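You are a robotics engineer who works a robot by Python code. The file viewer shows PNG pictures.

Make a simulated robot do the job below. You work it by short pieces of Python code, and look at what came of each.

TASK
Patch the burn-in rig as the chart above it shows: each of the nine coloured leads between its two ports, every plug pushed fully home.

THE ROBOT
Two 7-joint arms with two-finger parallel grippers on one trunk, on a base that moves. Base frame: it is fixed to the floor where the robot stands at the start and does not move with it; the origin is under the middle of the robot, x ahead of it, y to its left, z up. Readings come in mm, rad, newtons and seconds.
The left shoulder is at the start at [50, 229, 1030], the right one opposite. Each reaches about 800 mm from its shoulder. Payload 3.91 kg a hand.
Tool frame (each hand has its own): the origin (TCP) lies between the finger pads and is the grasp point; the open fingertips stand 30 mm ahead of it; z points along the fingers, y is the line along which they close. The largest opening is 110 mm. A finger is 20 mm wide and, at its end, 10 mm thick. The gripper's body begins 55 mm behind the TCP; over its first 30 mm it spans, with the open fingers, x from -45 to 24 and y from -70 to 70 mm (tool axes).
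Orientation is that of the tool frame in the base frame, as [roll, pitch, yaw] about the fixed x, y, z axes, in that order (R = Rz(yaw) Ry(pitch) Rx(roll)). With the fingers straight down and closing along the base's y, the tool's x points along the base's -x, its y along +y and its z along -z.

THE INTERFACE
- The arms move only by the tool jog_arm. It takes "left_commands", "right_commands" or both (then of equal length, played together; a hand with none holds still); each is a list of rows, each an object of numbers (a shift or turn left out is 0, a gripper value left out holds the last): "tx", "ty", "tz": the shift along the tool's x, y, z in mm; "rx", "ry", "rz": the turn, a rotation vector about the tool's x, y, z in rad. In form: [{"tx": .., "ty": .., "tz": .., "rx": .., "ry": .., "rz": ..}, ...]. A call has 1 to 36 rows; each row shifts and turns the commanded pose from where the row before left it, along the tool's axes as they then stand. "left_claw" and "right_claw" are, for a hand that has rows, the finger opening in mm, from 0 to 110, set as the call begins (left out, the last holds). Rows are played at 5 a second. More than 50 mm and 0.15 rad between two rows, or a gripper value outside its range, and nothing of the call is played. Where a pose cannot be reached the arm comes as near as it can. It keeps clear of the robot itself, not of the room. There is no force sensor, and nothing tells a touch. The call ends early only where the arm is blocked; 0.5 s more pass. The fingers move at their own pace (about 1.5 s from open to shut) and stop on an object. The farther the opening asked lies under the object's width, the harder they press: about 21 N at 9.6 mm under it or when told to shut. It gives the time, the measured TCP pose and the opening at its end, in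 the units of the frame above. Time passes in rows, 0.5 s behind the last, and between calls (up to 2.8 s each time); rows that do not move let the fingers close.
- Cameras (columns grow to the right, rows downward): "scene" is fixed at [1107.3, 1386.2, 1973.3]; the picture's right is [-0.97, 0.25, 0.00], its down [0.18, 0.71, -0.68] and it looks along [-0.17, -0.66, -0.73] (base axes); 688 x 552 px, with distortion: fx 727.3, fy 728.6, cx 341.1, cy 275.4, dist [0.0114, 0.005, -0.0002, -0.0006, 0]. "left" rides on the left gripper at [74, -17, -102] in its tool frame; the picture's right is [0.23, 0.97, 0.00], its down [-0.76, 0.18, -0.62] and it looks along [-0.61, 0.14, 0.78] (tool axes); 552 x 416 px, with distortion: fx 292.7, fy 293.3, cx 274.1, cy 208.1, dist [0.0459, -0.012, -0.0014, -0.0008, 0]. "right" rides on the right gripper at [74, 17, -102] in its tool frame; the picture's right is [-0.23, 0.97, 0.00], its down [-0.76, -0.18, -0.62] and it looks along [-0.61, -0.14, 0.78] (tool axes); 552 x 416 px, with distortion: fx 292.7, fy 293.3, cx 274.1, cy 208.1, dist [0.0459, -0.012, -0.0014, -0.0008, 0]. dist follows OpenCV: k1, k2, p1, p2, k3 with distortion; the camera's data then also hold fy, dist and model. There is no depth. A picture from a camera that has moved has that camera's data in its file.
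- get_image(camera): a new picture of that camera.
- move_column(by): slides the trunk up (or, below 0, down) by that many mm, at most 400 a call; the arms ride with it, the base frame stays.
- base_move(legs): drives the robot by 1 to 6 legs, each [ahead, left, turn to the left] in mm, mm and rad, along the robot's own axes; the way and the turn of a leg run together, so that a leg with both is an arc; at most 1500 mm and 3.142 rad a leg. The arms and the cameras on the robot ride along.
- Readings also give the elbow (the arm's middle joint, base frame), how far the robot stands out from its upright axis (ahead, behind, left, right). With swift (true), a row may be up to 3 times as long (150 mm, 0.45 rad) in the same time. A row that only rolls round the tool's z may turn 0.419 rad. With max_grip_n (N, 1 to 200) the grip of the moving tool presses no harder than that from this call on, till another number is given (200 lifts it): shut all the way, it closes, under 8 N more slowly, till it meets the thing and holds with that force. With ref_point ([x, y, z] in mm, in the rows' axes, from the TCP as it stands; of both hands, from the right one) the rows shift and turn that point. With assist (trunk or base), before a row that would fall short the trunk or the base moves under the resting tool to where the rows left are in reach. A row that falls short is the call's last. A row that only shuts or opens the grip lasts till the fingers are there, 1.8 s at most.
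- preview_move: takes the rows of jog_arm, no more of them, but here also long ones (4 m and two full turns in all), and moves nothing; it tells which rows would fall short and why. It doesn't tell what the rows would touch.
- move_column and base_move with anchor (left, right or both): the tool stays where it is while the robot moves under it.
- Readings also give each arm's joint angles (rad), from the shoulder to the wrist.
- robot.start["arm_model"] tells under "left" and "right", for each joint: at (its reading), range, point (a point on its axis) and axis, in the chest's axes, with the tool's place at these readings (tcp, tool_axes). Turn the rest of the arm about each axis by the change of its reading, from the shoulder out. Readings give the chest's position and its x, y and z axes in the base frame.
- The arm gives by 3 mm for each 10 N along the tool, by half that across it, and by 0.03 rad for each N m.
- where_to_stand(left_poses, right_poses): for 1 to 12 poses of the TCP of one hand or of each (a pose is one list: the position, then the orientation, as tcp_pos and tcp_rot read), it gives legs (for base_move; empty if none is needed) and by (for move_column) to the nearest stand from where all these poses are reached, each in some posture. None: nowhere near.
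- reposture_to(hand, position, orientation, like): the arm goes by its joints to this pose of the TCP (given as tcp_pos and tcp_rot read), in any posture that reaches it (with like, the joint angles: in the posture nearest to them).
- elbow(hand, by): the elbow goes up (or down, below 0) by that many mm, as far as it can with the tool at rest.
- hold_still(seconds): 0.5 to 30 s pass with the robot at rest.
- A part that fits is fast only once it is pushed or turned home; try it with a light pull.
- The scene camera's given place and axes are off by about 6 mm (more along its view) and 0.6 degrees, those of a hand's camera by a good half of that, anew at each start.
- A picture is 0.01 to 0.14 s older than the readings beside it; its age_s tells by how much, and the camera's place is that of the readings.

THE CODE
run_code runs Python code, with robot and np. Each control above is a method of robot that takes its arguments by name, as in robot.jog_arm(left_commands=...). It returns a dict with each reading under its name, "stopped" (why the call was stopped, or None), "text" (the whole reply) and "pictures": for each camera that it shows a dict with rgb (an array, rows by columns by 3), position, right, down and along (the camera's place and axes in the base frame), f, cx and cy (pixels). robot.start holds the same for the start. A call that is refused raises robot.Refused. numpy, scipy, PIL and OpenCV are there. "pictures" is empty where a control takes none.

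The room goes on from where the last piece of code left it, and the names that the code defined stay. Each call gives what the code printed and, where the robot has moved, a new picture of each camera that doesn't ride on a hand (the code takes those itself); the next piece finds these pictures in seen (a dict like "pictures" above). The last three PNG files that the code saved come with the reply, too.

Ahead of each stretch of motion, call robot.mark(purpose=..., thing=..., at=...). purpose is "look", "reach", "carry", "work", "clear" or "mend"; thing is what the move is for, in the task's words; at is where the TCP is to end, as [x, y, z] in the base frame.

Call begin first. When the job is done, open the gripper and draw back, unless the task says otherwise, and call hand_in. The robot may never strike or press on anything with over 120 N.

Request:
begin()

```text
The code runs in /workdir/runs/start0.
t: 0.0
left_tcp_pos: [373.7, 403.4, 1078.8]
left_tcp_rot: [-3.14, 0.001, -3.14]
left_width: 110.2
left_joint angles: [-0.12, 2.162, 0.424, 1.672, 2.192, -1.744, 0.323]
left_elbow: [90.1, 480.8, 1206.2]
right_tcp_pos: [415.6, 8.4, 1059.8]
right_tcp_rot: [-3.141, 0.001, 3.139]
right_width: 110.1
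right_joint angles: [1.876, 0.15, -1.248, 1.419, -1.306, 1.967, -1.77]
right_elbow: [340.6, -256.9, 1126.6]
trunk travel left (down, up): [-250.0, 253.0]
robot x, y, heading: [0.9, 1.1, -0.001]
stands out: [461.0, 295.0, 552.0, 322.0]
chest position: [0.3, -0.3, 1029.7]
chest axes: [[1.0, 0.0, 0.0], [0.0, 1.0, 0.0], [0.0, 0.0, 1.0]]
at 0 s; pictures: scene
```

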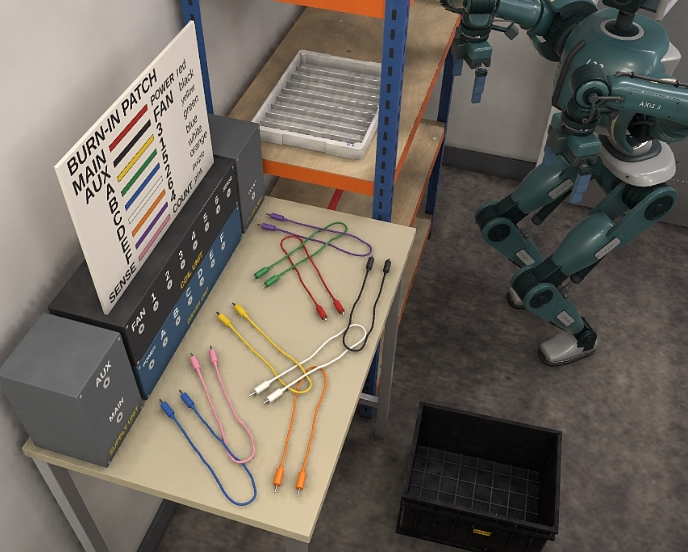

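```python
import json, PIL.Image as Image, cv2
for k,v in robot.start.items():
    if k not in ('pictures',): print(k, v)
p=robot.start['pictures']['scene']
print({k:v for k,v in p.items() if k!='rgb'})
Image.fromarray(p['rgb']).resize((688*3,552*3),Image.LANCZOS).save('scene0.png')
for c in ('left','right'):
    r=robot.get_image(camera=c)
    q=r['pictures'][c]
    print({k:v for k,v in q.items() if k!='rgb'})
    Image.fromarray(q['rgb']).save(c+'0.png')
print(dir(robot))
```

```text
stopped None
text t: 0.0
left_tcp_pos: [373.7, 403.4, 1078.8]
left_tcp_rot: [-3.14, 0.001, -3.14]
left_width: 110.2
left_joint angles: [-0.12, 2.162, 0.424, 1.672, 2.192, -1.744, 0.323]
left_elbow: [90.1, 480.8, 1206.2]
right_tcp_pos: [415.6, 8.4, 1059.8]
right_tcp_rot: [-3.141, 0.001, 3.139]
right_width: 110.1
right_joint angles: [1.876, 0.15, -1.248, 1.419, -1.306, 1.967, -1.77]
right_elbow: [340.6, -256.9, 1126.6]
trunk travel left (down, up): [-250.0, 253.0]
robot x, y, heading: [0.9, 1.1, -0.001]
stands out: [461.0, 295.0, 552.0, 322.0]
chest position: [0.3, -0.3, 1029.7]
chest axes: [[1.0, 0.0, 0.0], [0.0, 1.0, 0.0], [0.0, 0.0, 1.0]]
t 0.0
left_tcp_pos [373.7, 403.4, 1078.8]
left_tcp_rot [-3.14, 0.001, -3.14]
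left_width 110.2
left_joint angles [-0.12, 2.162, 0.424, 1.672, 2.192, -1.744, 0.323]
left_elbow [90.1, 480.8, 1206.2]
right_tcp_pos [415.6, 8.4, 1059.8]
right_tcp_rot [-3.141, 0.001, 3.139]
right_width 110.1
right_joint angles [1.876, 0.15, -1.248, 1.419, -1.306, 1.967, -1.77]
right_elbow [340.6, -256.9, 1126.6]
trunk travel left (down, up) [-250.0, 253.0]
robot x, y, heading [0.9, 1.1, -0.001]
stands out [461.0, 295.0, 552.0, 322.0]
chest position [0.3, -0.3, 1029.7]
chest axes [[1.0, 0.0, 0.0], [0.0, 1.0, 0.0], [0.0, 0.0, 1.0]]
arm_model {'left': {'at': [-0.12095, 2.16281, 0.42342, 1.67185, 2.19283, -1.74289, 0.32236], 'range': [[-1.15192, 2.96706], [-0.40143, 2.56563], [-2.56563, 2.56563], [0.03491, 2.51327], [-2.86234, 2.86234], [-2.00713, 2.00713], [-3.00197, 3.00197]], 'point': [[50.0, 164.6, 0.0], [50.0, 229.0, 0.0], [56.3, 306.2, 51.5], [89.8, 481.7, 176.3], [182.8, 467.8, 204.2], [373.4, 404.2, 239.2], [373.4, 404.2, 184.2]], 'axis': [[0.0, -1.0, 0.0], [0.9927, 0.0, -0.1206], [-0.0673, -0.8298, -0.5539], [0.3166, 0.5087, -0.8006], [-0.9346, 0.3118, -0.1715], [-0.3165, -0.9486, -0.0001], [-0.0002, 0.0, 1.0]], 'slides': [False, False, False, False, False, False, False], 'tcp': [373.4, 404.2, 49.2], 'tool_axes': [[-1.0, -0.0003, -0.0002], [-0.0003, 1.0, 0.0], [0.0002, 0.0, -1.0]]}, 'right': {'at': [1.87605, 0.15027, -1.24739, 1.41843, -1.30568, 1.96786, -1.76941], 'range': [[-1.15192, 2.96706], [-0.40143, 2.56563], [-2.56563, 2.56563], [0.03491, 2.51327], [-2.86234, 2.86234], [-2.00713, 2.00713], [-3.00197, 3.00197]], 'point': [[50.0, -164.6, 0.0], [50.0, -229.0, 0.0], [137.7, -242.9, 27.6], [343.1, -256.6, 99.0], [379.2, -175.7, 141.0], [416.4, 8.7, 219.9], [416.4, 8.7, 164.9]], 'axis': [[0.0, -1.0, 0.0], [0.3005, 0.0, -0.9538], [0.9431, -0.1496, 0.2971], [-0.3303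, -0.3143, 0.89], [0.1825, 0.9039, 0.3869], [-0.9803, 0.1977, 0.0004], [-0.0003, 0.0003, -1.0]], 'slides': [False, False, False, False, False, False, False], 'tcp': [416.3, 8.8, 29.9], 'tool_axes': [[-1.0, 0.0004, 0.0003], [0.0004, 1.0, 0.0003], [-0.0003, 0.0003, -1.0]]}}
{'position': array([1107.3, 1386.2, 1973.3]), 'right': array([-0.968 ,  0.2511,  0.    ]), 'down': array([ 0.1831,  0.7059, -0.6842]), 'along': array([-0.1718, -0.6623, -0.7293]), 'f': 727.3, 'cx': 341.1, 'cy': 275.4, 'fy': 728.6, 'dist': array([ 0.0114,  0.005 , -0.0002, -0.0006,  0.    ]), 'model': 'radial', 'age_s': 0.036}
{'position': array([ 299.9,  387.1, 1180.7]), 'right': array([-0.2283,  0.9736, -0.0011]), 'down': array([0.7613, 0.1792, 0.623 ]), 'along': array([ 0.6068,  0.1414, -0.7821]), 'f': 292.7, 'cx': 274.1, 'cy': 208.1, 'fy': 293.3, 'dist': array([ 0.0459, -0.012 , -0.0014, -0.0008,  0.    ]), 'model': 'radial', 'age_s': 0.025}
{'position': array([ 343.5,   25.8, 1160.7]), 'right': array([ 2.280e-01,  9.736e-01, -4.000e-04]), 'down': array([ 0.7616, -0.178 ,  0.623 ]), 'along': array([ 0.6065, -0.1424, -0.7822]), 'f': 292.7, 'cx': 274.1, 'cy': 208.1, 'fy': 293.3, 'dist': array([ 0.0459, -0.012 , -0.0014, -0.0008,  0.    ]), 'model': 'radial', 'age_s': 0.04}
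['Refused', '__class__', '__delattr__', '__dict__', '__dir__', '__doc__', '__eq__', '__firstlineno__', '__format__', '__ge__', '__getattr__', '__getattribute__', '__getstate__', '__gt__', '__hash__', '__init__', '__init_subclass__', '__le__', '__lt__', '__module__', '__ne__', '__new__', '__reduce__', '__reduce_ex__', '__repr__', '__setattr__', '__sizeof__', '__static_attributes__', '__str__', '__subclasshook__', '__weakref__', '_answer', '_n', 'start']
at 0 s; pictures: left0.png, right0.png
```

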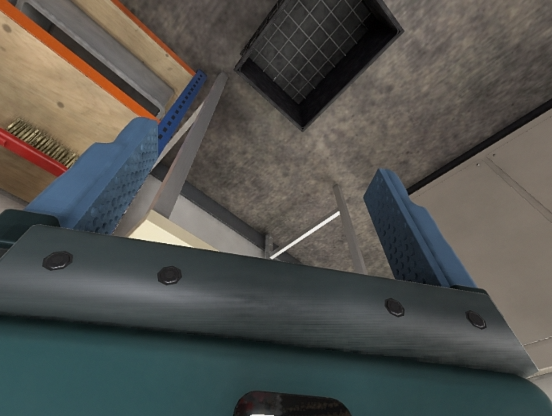

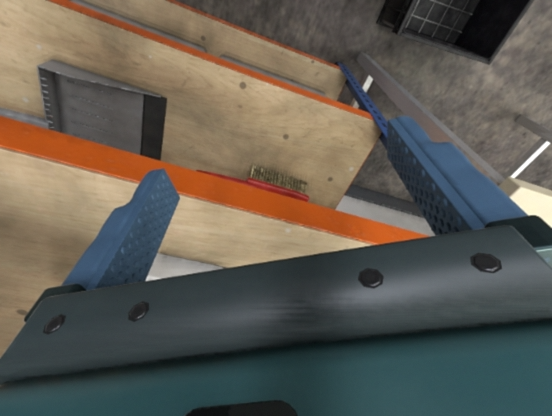

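View /workdir/runs/start0/scene0.png

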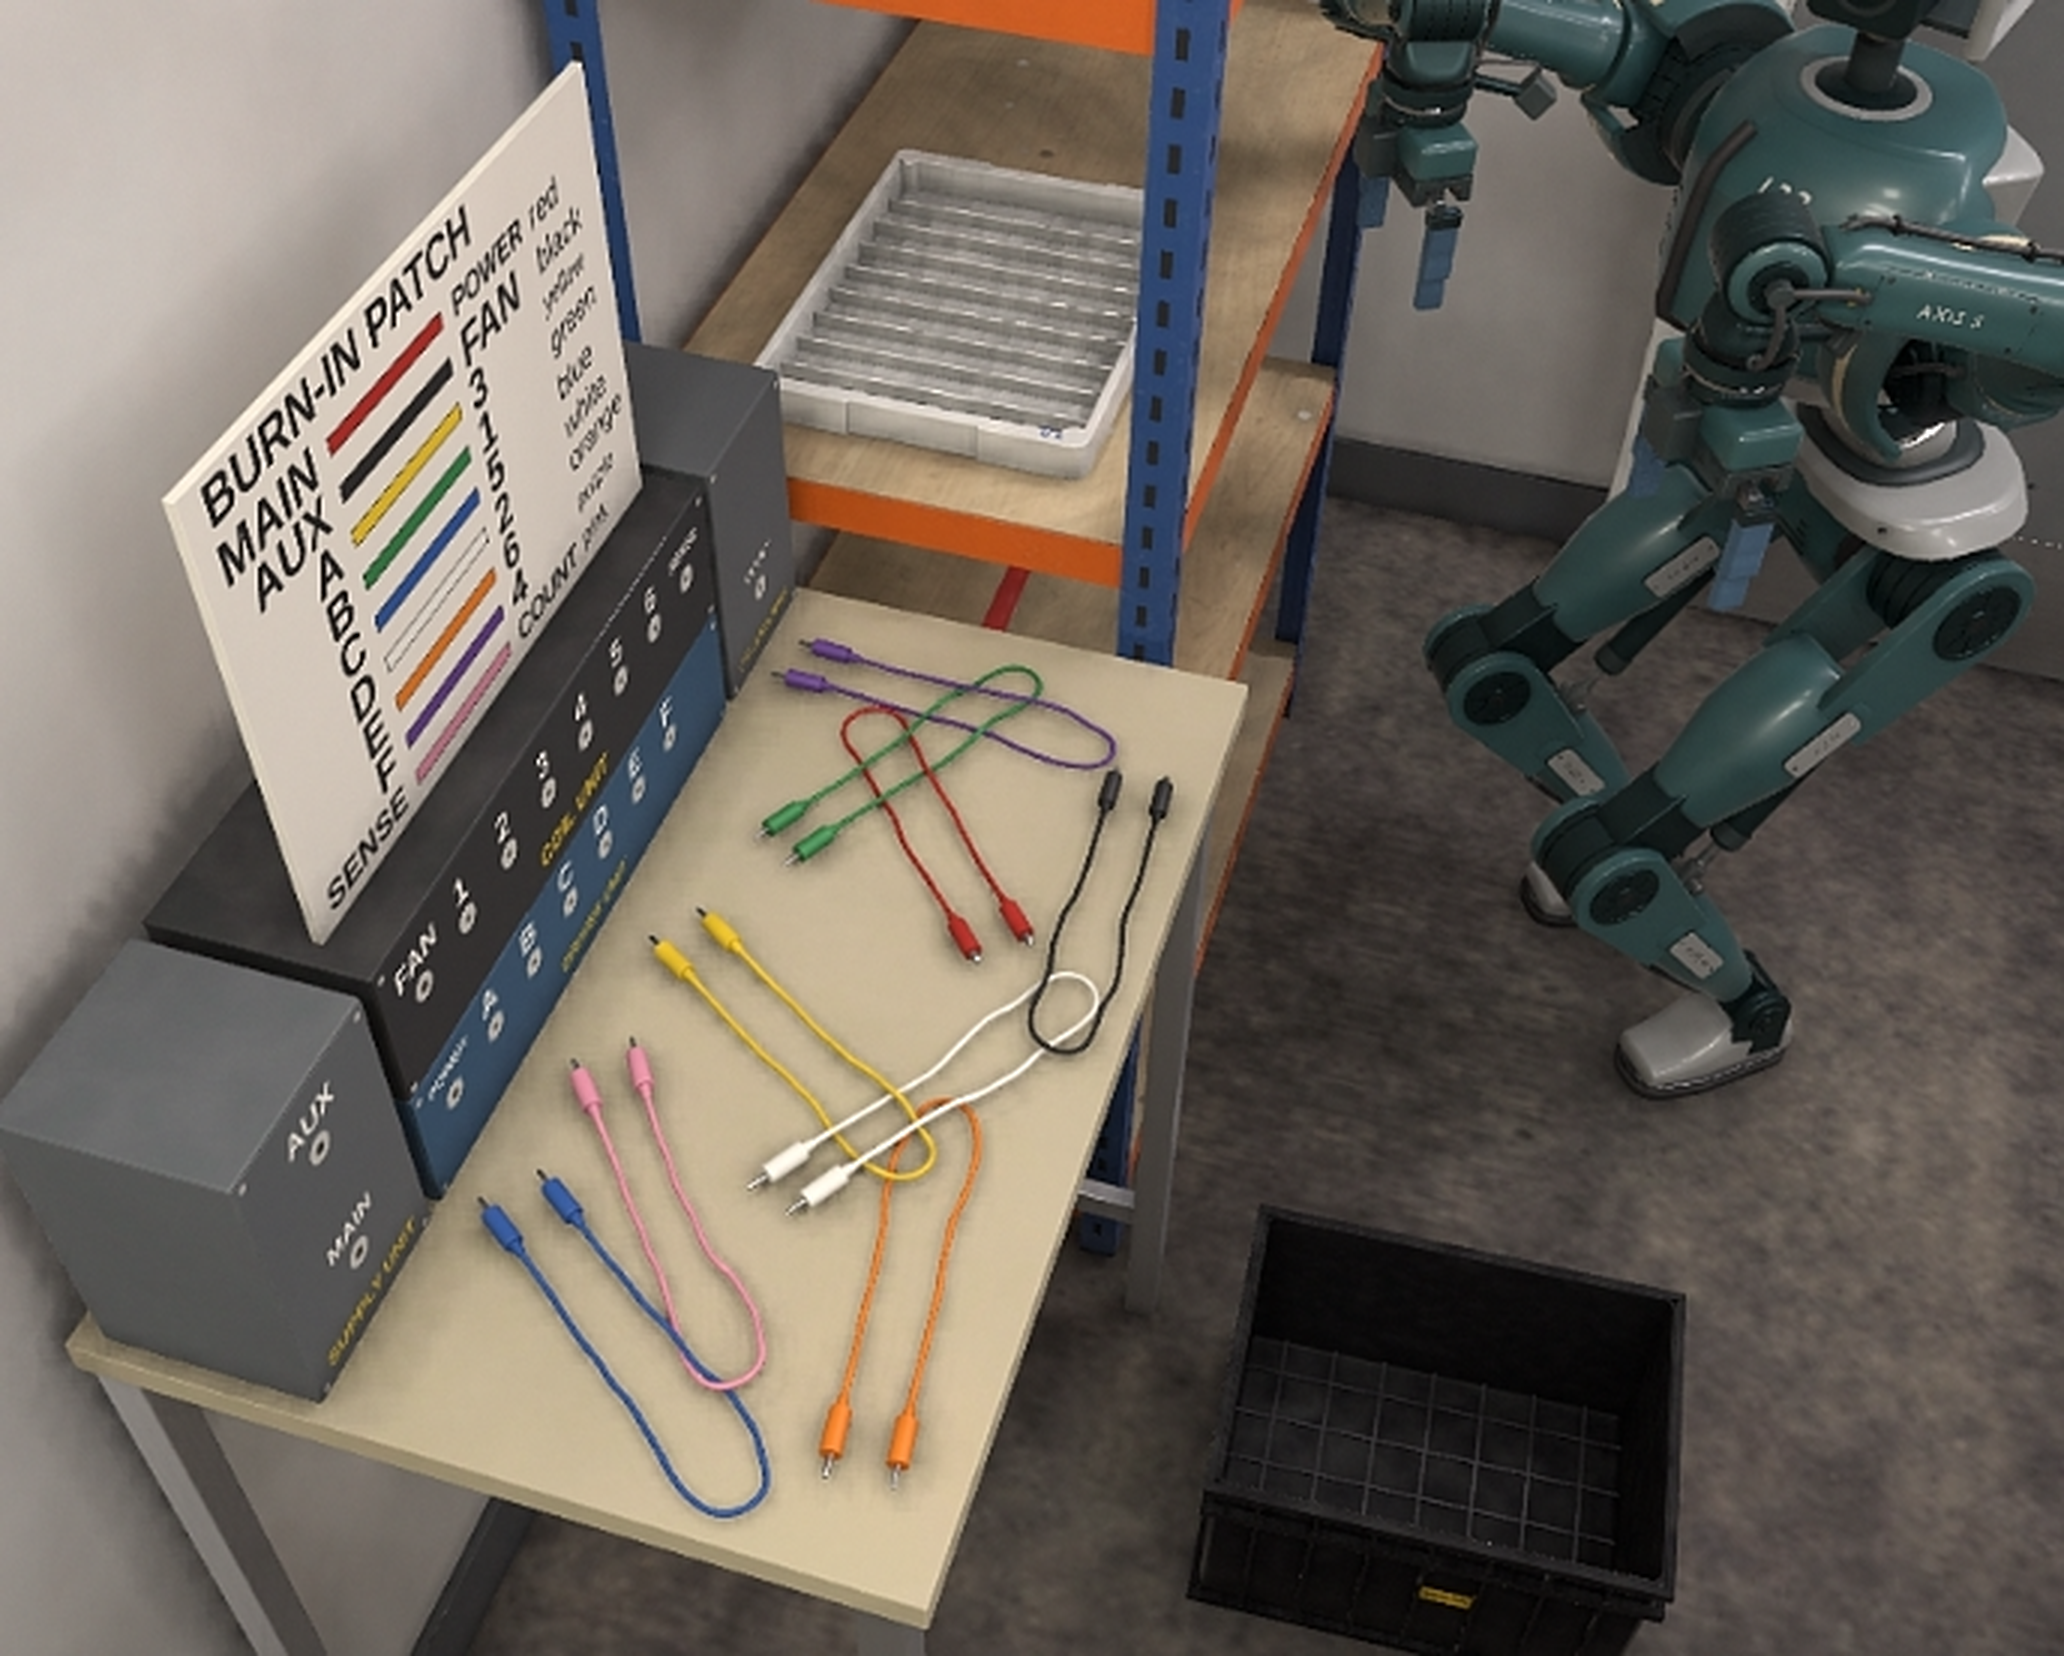

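```python
from scipy.spatial.transform import Rotation as Rot
from PIL import ImageDraw
np.set_printoptions(precision=2,suppress=True,linewidth=160)
def K(p): return np.array([[p['f'],0,p['cx']],[0,p['fy'],p['cy']],[0,0,1.]])
def camR(p): 
    M=np.array([p['right'],p['down'],p['along']]).T
    u,s,vt=np.linalg.svd(M); return u@vt
def ray(p,uv):
    n=cv2.undistortPoints(np.array(uv,float).reshape(-1,1,2),K(p),np.array(p['dist'],float)).reshape(-1,2)
    d=np.c_[n,np.ones(len(n))]@camR(p).T
    d/=np.linalg.norm(d,axis=1)[:,None]
    return d if np.ndim(uv)>1 else d[0]
def onz(p,uv,z):
    d=ray(p,uv); o=np.array(p['position'])
    if d.ndim==1: return o+d*(z-o[2])/d[2]
    return o+d*((z-o[2])/d[:,2])[:,None]
def onplane(p,uv,P0,n):
    d=np.atleast_2d(ray(p,uv)); o=np.array(p['position'])
    t=((np.array(P0)-o)@n)/(d@n)
    r=o+d*t[:,None]
    return r if np.ndim(uv)>1 else r[0]
def proj(p,X):
    X=np.array(X,float); Xc=(np.atleast_2d(X)-p['position'])@camR(p)
    uv,_=cv2.projectPoints(Xc.reshape(-1,1,3),np.zeros(3),np.zeros(3),K(p),np.array(p['dist'],float))
    uv=uv.reshape(-1,2)
    return uv if X.ndim>1 else uv[0]
def grab(c,n=1):
    ims=[]
    for i in range(n):
        q=robot.get_image(camera=c)['pictures'][c]; ims.append(q['rgb'].astype(float))
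    q=dict(q); q['rgb']=np.clip(np.mean(ims,0)+.5,0,255).astype(np.uint8); q['f32']=np.mean(ims,0)
    return q
def crop(p,box,s,name,grid=10,pts=None):
    x0,y0,x1,y1=[int(v) for v in box]
    im=Image.fromarray(p['rgb']).crop((x0,y0,x1,y1)).resize((int((x1-x0)*s),int((y1-y0)*s)),Image.BICUBIC)
    d=ImageDraw.Draw(im)
    if grid:
        for x in range((x0//grid+1)*grid,x1,grid):
            X=(x-x0+.5)*s; d.line([X,0,X,8],fill=(0,255,255)); d.text((X+2,8),str(x),fill=(0,255,255))
        for y in range((y0//grid+1)*grid,y1,grid):
            Y=(y-y0+.5)*s; d.line([0,Y,8,Y],fill=(0,255,255)); d.text((10,Y-4),str(y),fill=(0,255,255))
    if pts is not None:
        for u,v in np.atleast_2d(pts):
            X=(u-x0+.5)*s;Y=(v-y0+.5)*s
            d.line([X-4,Y,X+4,Y],fill=(255,0,255)); d.line([X,Y-4,X,Y+4],fill=(255,0,255))
    if name: im.save(name)
    return im
S0=grab('scene',8)
print(np.abs(S0['f32']-robot.start['pictures']['scene']['rgb']).mean())
crop(S0,(40,10,290,330),5,'a.png')
crop(S0,(230,190,420,370),7,'b.png')
crop(S0,(140,290,390,520),6,'c.png')
# table corners
for z in (700,750,800,850,900):
    print(z,onz(S0,[(310,537),(415,228),(265,196),(22,448)],z)[:,:2].ravel())
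print('crate',onz(S0,[(397,532),(555,538),(548,551)],0))
print('leg',onz(S0,[(381,436)],0),'shelf leg',onz(S0,[(366,417),(430,213)],0))
```

```text
0.6680388571157735
700 [1022.52  837.62  582.82  116.76  931.27 -102.35 1528.21  520.94]
750 [1025.85  859.16  603.41  166.61  938.18  -43.9  1511.69  554.91]
800 [1029.18  880.7   624.01  216.46  945.09   14.55 1495.16  588.89]
850 [1032.51  902.24  644.6   266.31  952.     73.01 1478.63  622.87]
900 [1035.84  923.78  665.2   316.15  958.92  131.46 1462.1   656.84]
crate [[737.51 583.21   0.  ]
 [318.04 709.11   0.  ]
 [352.88 737.67   0.  ]]
leg [[693.46 280.8    0.  ]] shelf leg [[ 719.67  204.03    0.  ]
 [ 207.61 -649.92    0.  ]]
at 0 s; pictures: a.png, b.png, c.png
```

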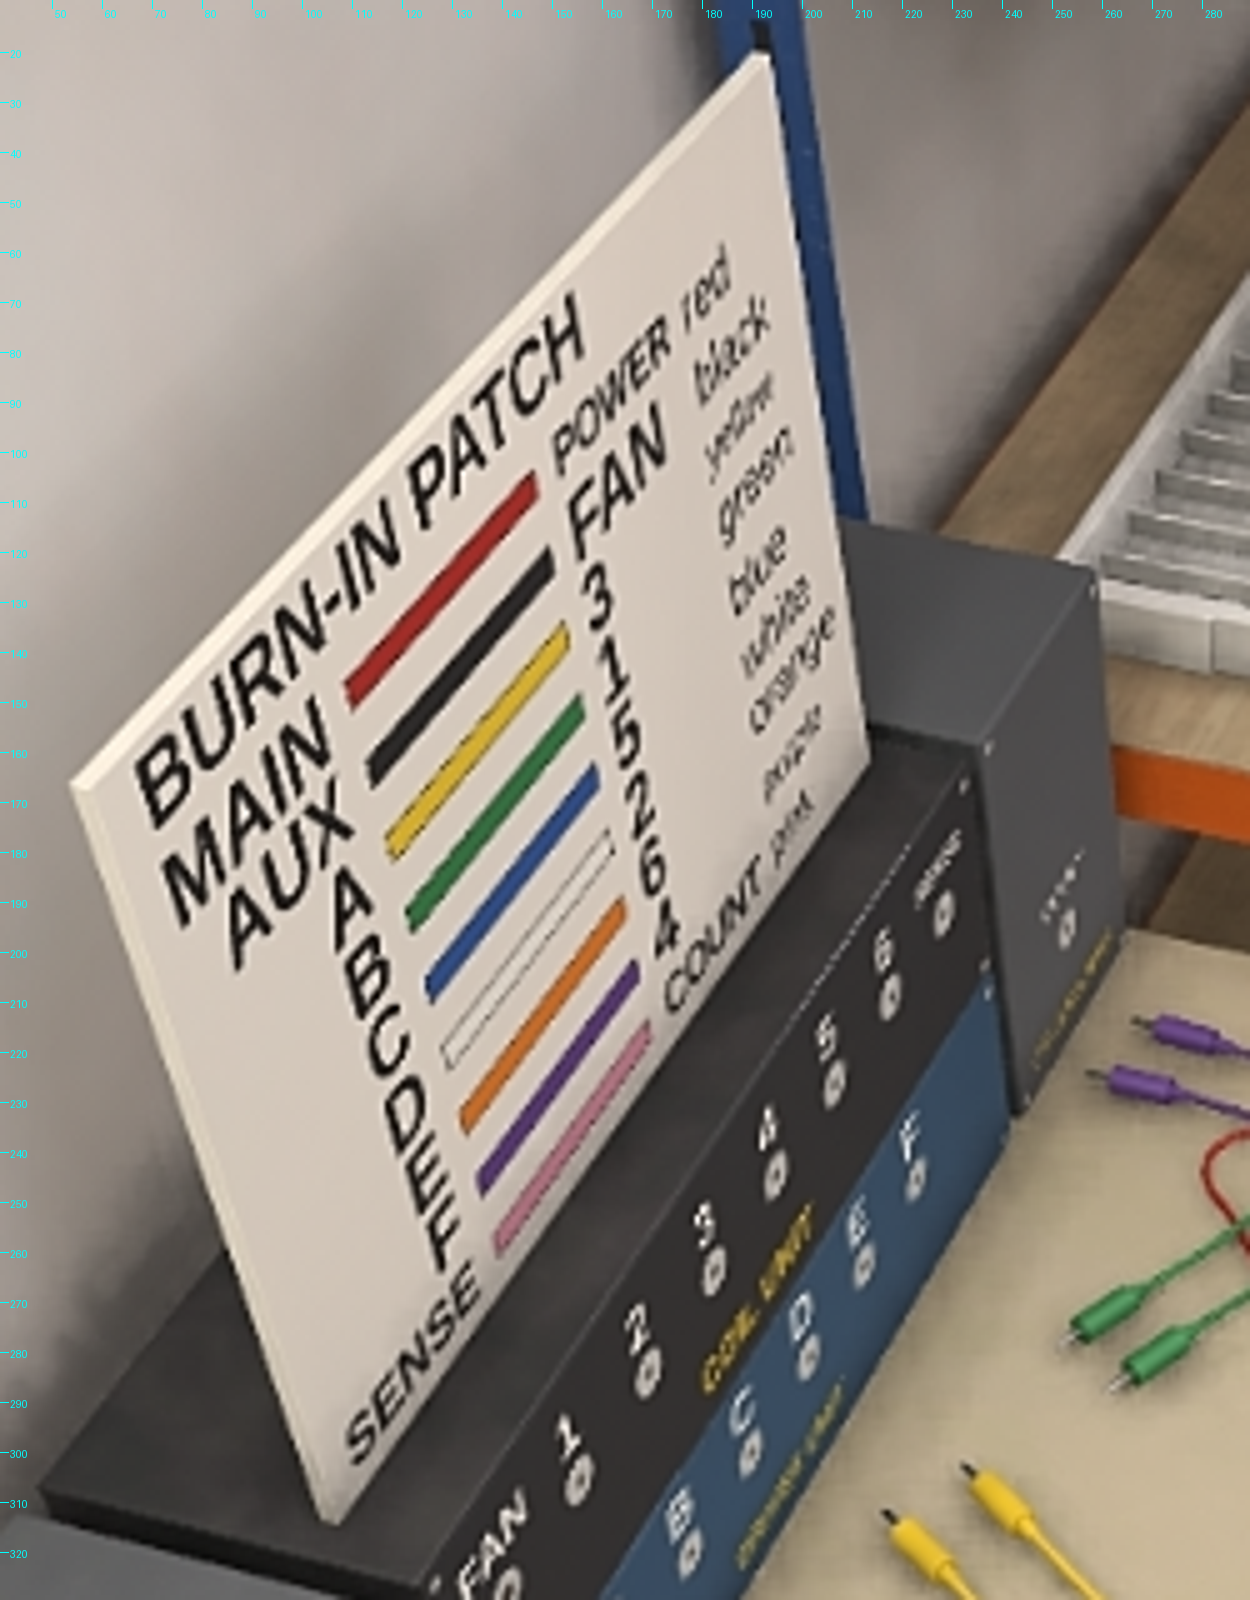

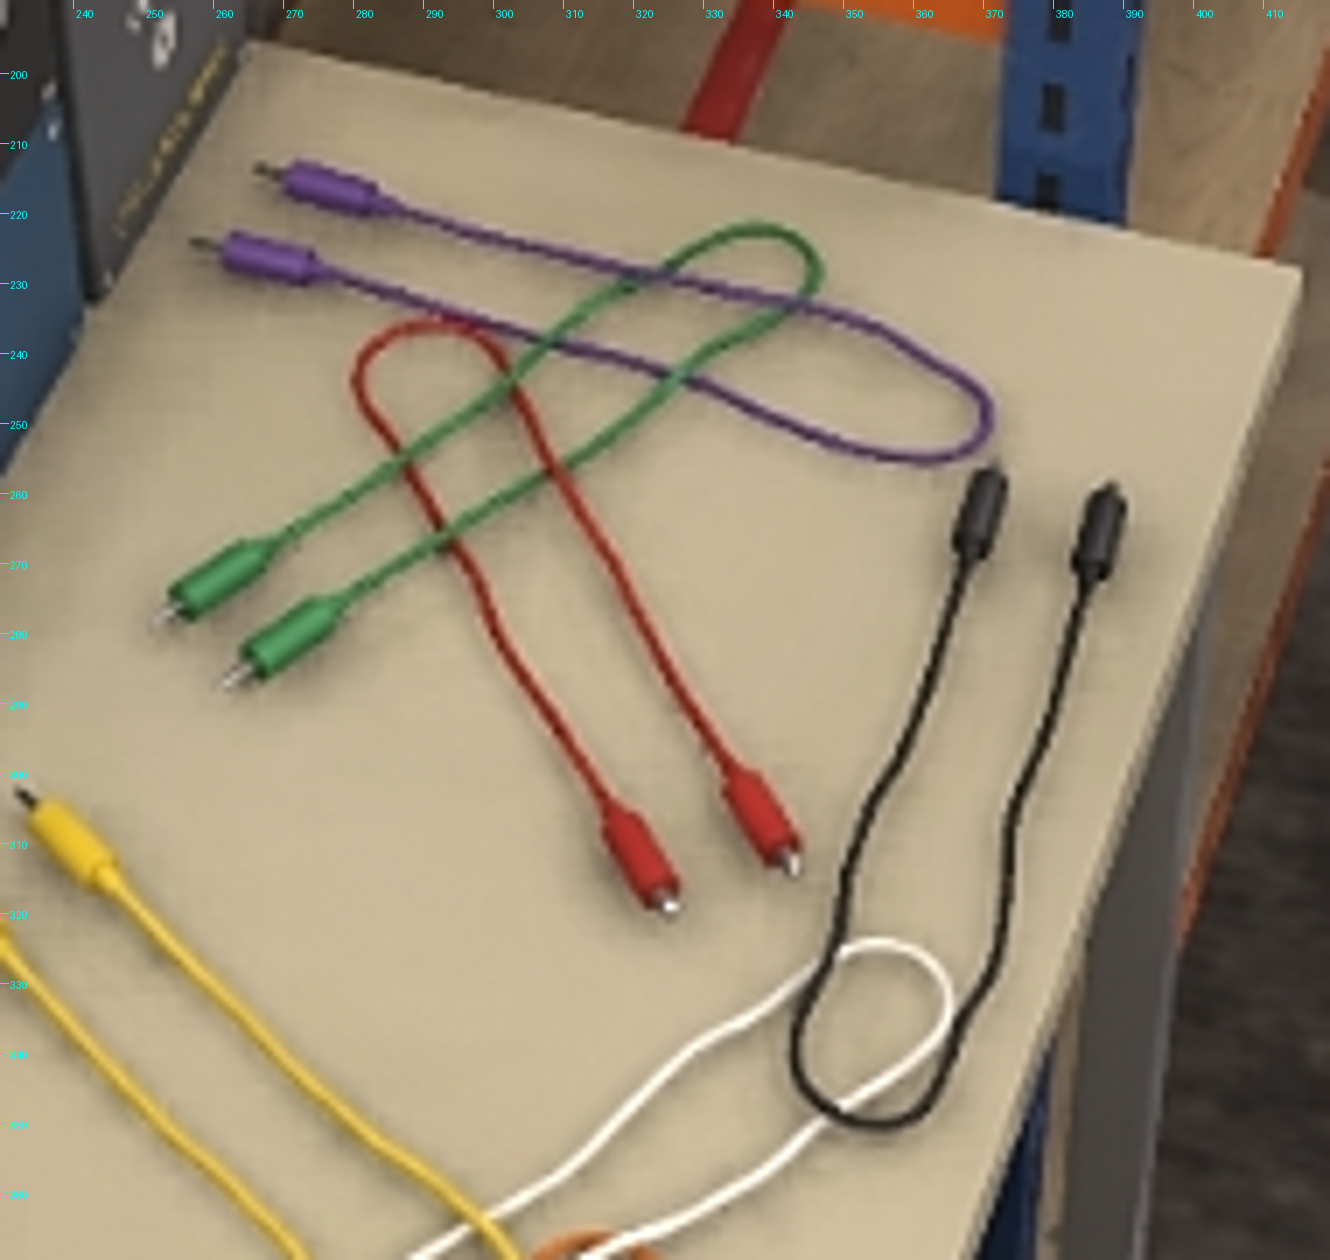

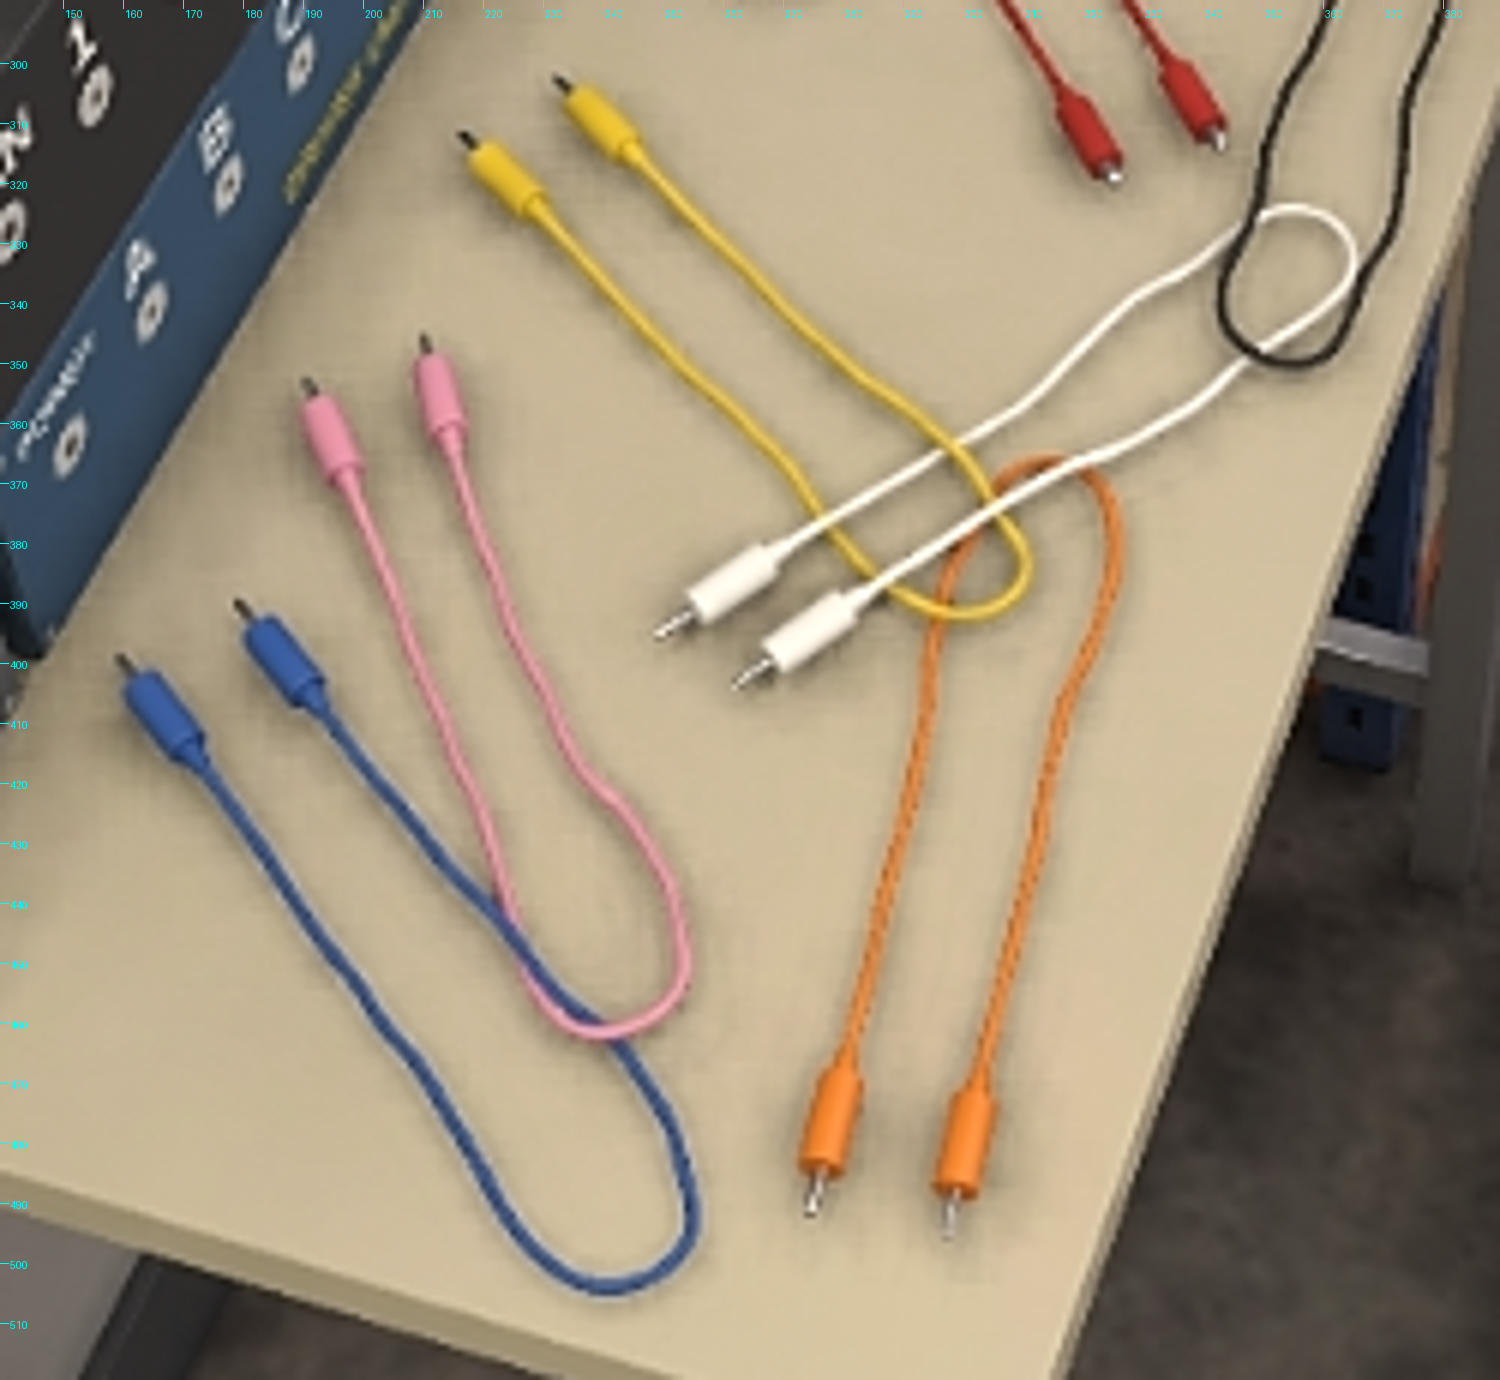

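```python
L0=grab('left',4); R0=grab('right',4)
def ortho(p,z,x0,x1,y0,y1,res):
    xs=np.arange(x1,x0,-res); ys=np.arange(y1,y0,-res)
    Y,X=np.meshgrid(ys,xs)
    P=np.c_[X.ravel(),Y.ravel(),np.full(X.size,z)]
    Xc=(P-p['position'])@camR(p)
    uv=proj(p,P).astype(np.float32)
    bad=(Xc[:,2]<1)|(np.hypot(Xc[:,0],Xc[:,1])/np.maximum(Xc[:,2],1)>1.3)
    uv[bad]=-10
    im=cv2.remap(p['rgb'],uv[:,0].reshape(X.shape),uv[:,1].reshape(X.shape),cv2.INTER_CUBIC)
    im=Image.fromarray(im); d=ImageDraw.Draw(im)
    for x in range(int(np.ceil(x0/200)*200),int(x1),200):
        r=(x1-x)/res; d.line([0,r,im.size[0],r],fill=(0,160,160)); d.text((2,r),f'x{x}',fill=(0,255,255))
    for y in range(int(np.ceil(y0/200)*200),int(y1),200):
        c=(y1-y)/res; d.line([c,0,c,im.size[1]],fill=(0,160,160)); d.text((c,2),f'y{y}',fill=(0,255,255))
    return im
ortho(S0,0,-700,1900,-800,2000,2.5).save('a.png')
ortho(L0,0,-700,1900,-800,2600,2.5).save('b.png')
crop(L0,(0,0,552,280),3,'c.png',grid=20)
```

```text
at 0 s; pictures: a.png, b.png, c.png
```

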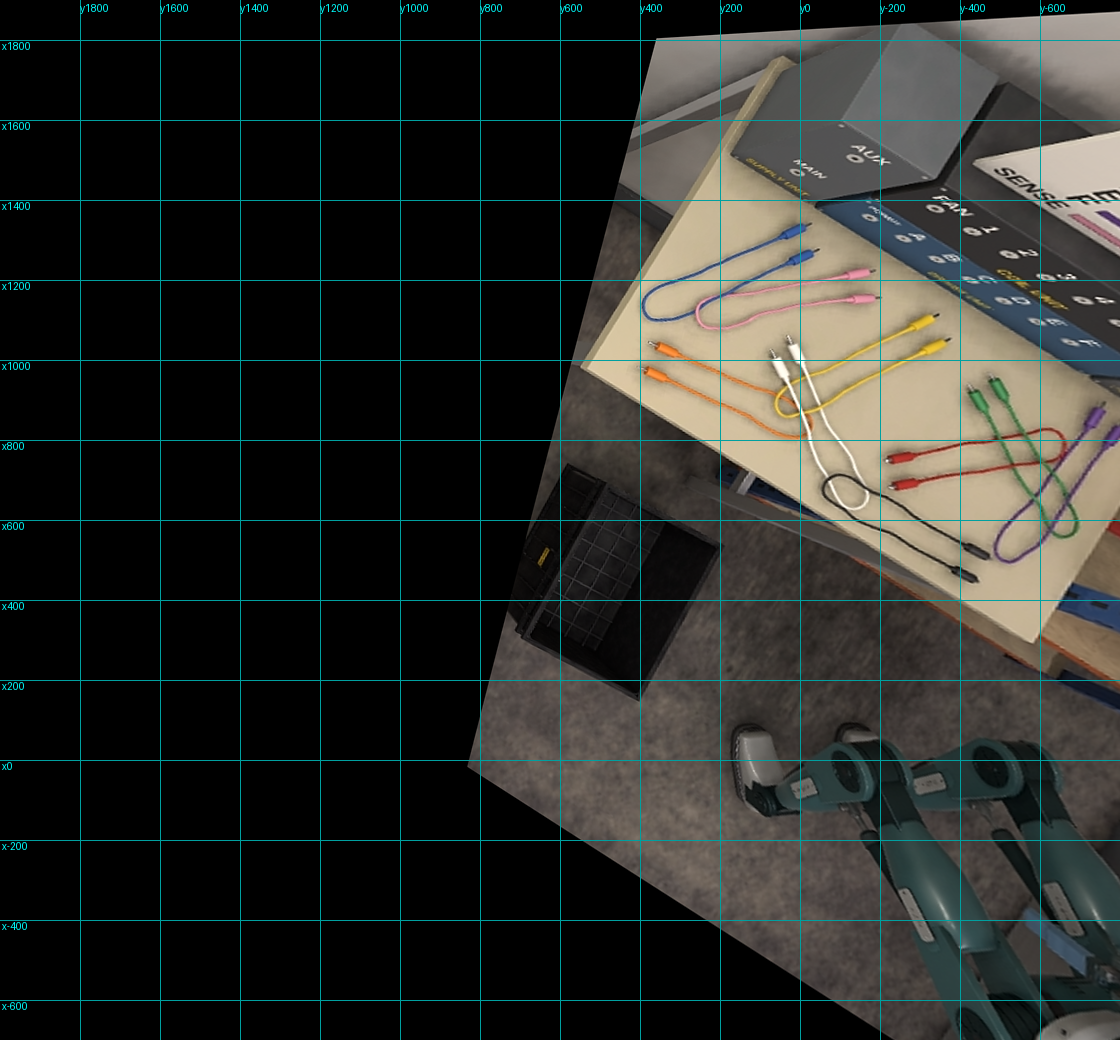

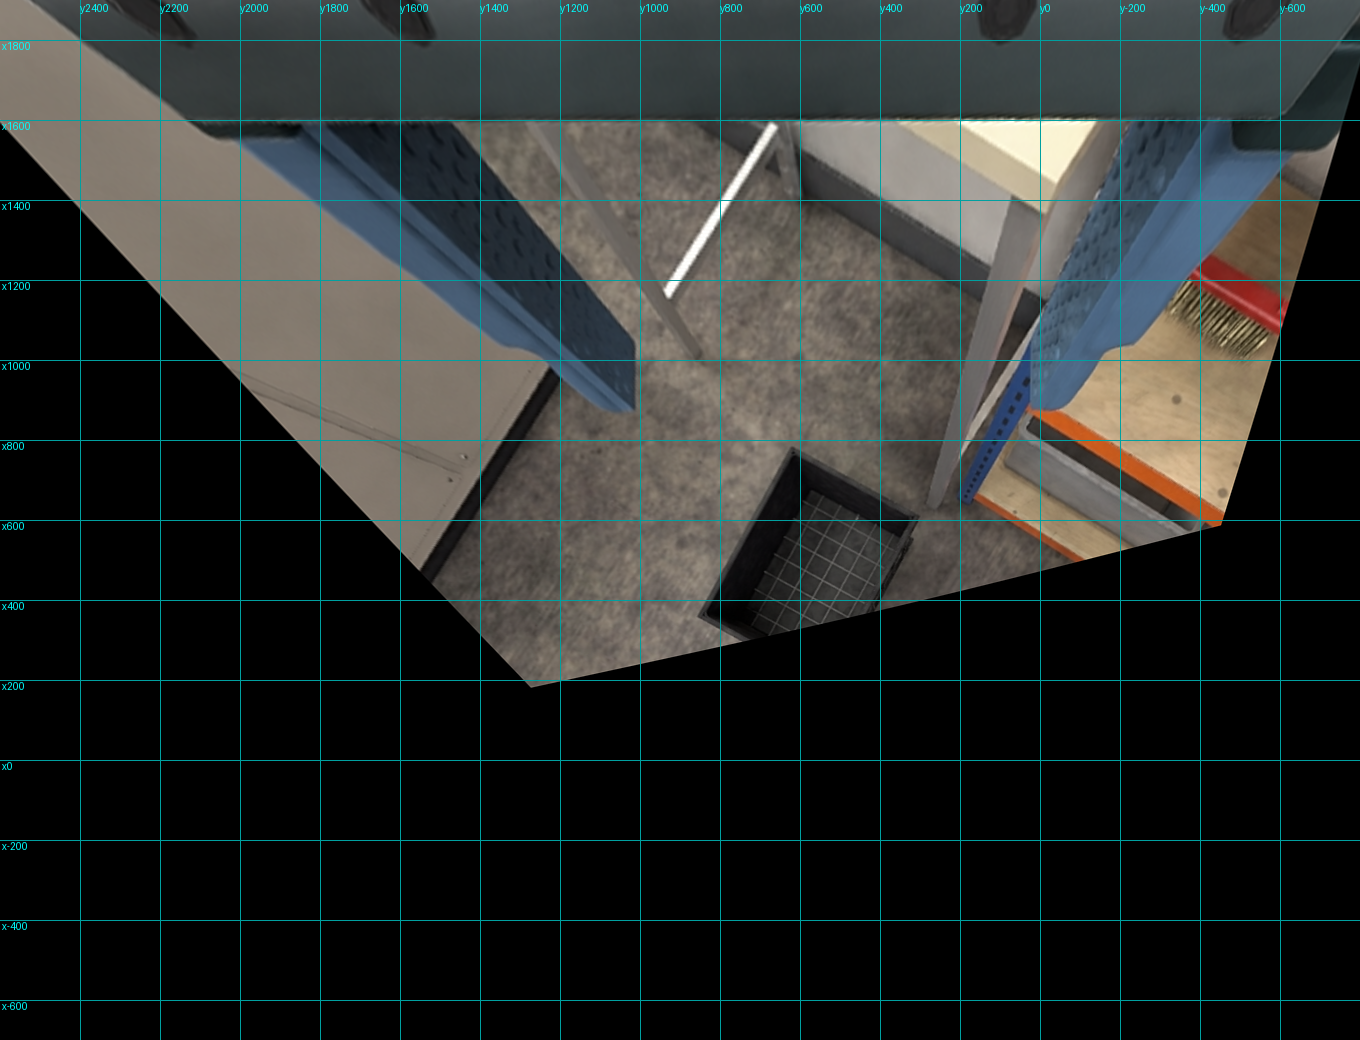

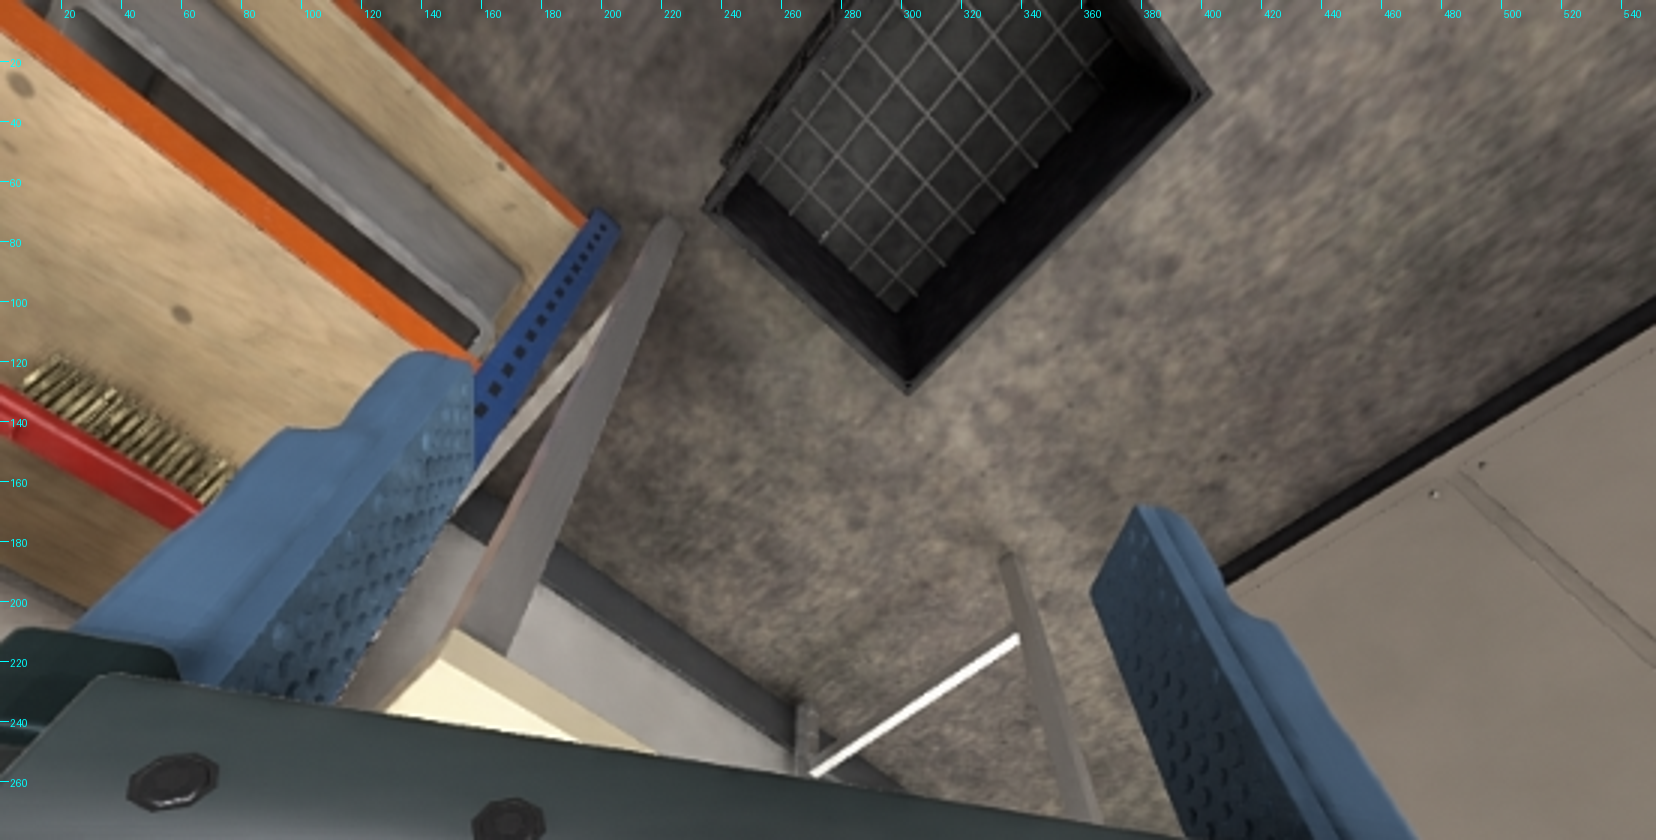

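```python
def tri(obs):
    A=np.zeros((3,3));b=np.zeros(3)
    for p,uv in obs:
        d=ray(p,uv);M=np.eye(3)-np.outer(d,d);A+=M;b+=M@p['position']
    X=np.linalg.solve(A,b)
    return X,[np.round(proj(p,X)-uv,1) for p,uv in obs]
print('table corner top',tri([(S0,(415,227.5)),(L0,(145.5,219))]))
print('crate',tri([(S0,(420.5,402)),(L0,(233,69))]))
print('crate',tri([(S0,(400.5,498)),(L0,(302,130.5))]))
print('crate',tri([(S0,(558,533)),(L0,(403.5,30.5))]))
crop(S0,(420,0,688,380),4,'a.png',grid=20)
crop(S0,(380,380,688,552),4,'b.png',grid=20)
crop(S0,(0,290,200,480),6,'c.png')
```

```text
table corner top (array([637.91, 257.26, 836.12]), [array([1.1, 1.8]), array([-3. ,  1.6])])
crate (array([575.81, 304.71, 165.03]), [array([3.7, 2.4]), array([-3.2,  2.4])])
crate (array([722.41, 577.24, 169.12]), [array([4.9, 2.9]), array([-3.4,  2.3])])
crate (array([364.01, 771.33, 187.05]), [array([7.2, 1.5]), array([-5.7,  4.9])])
at 0 s; pictures: a.png, b.png, c.png
```

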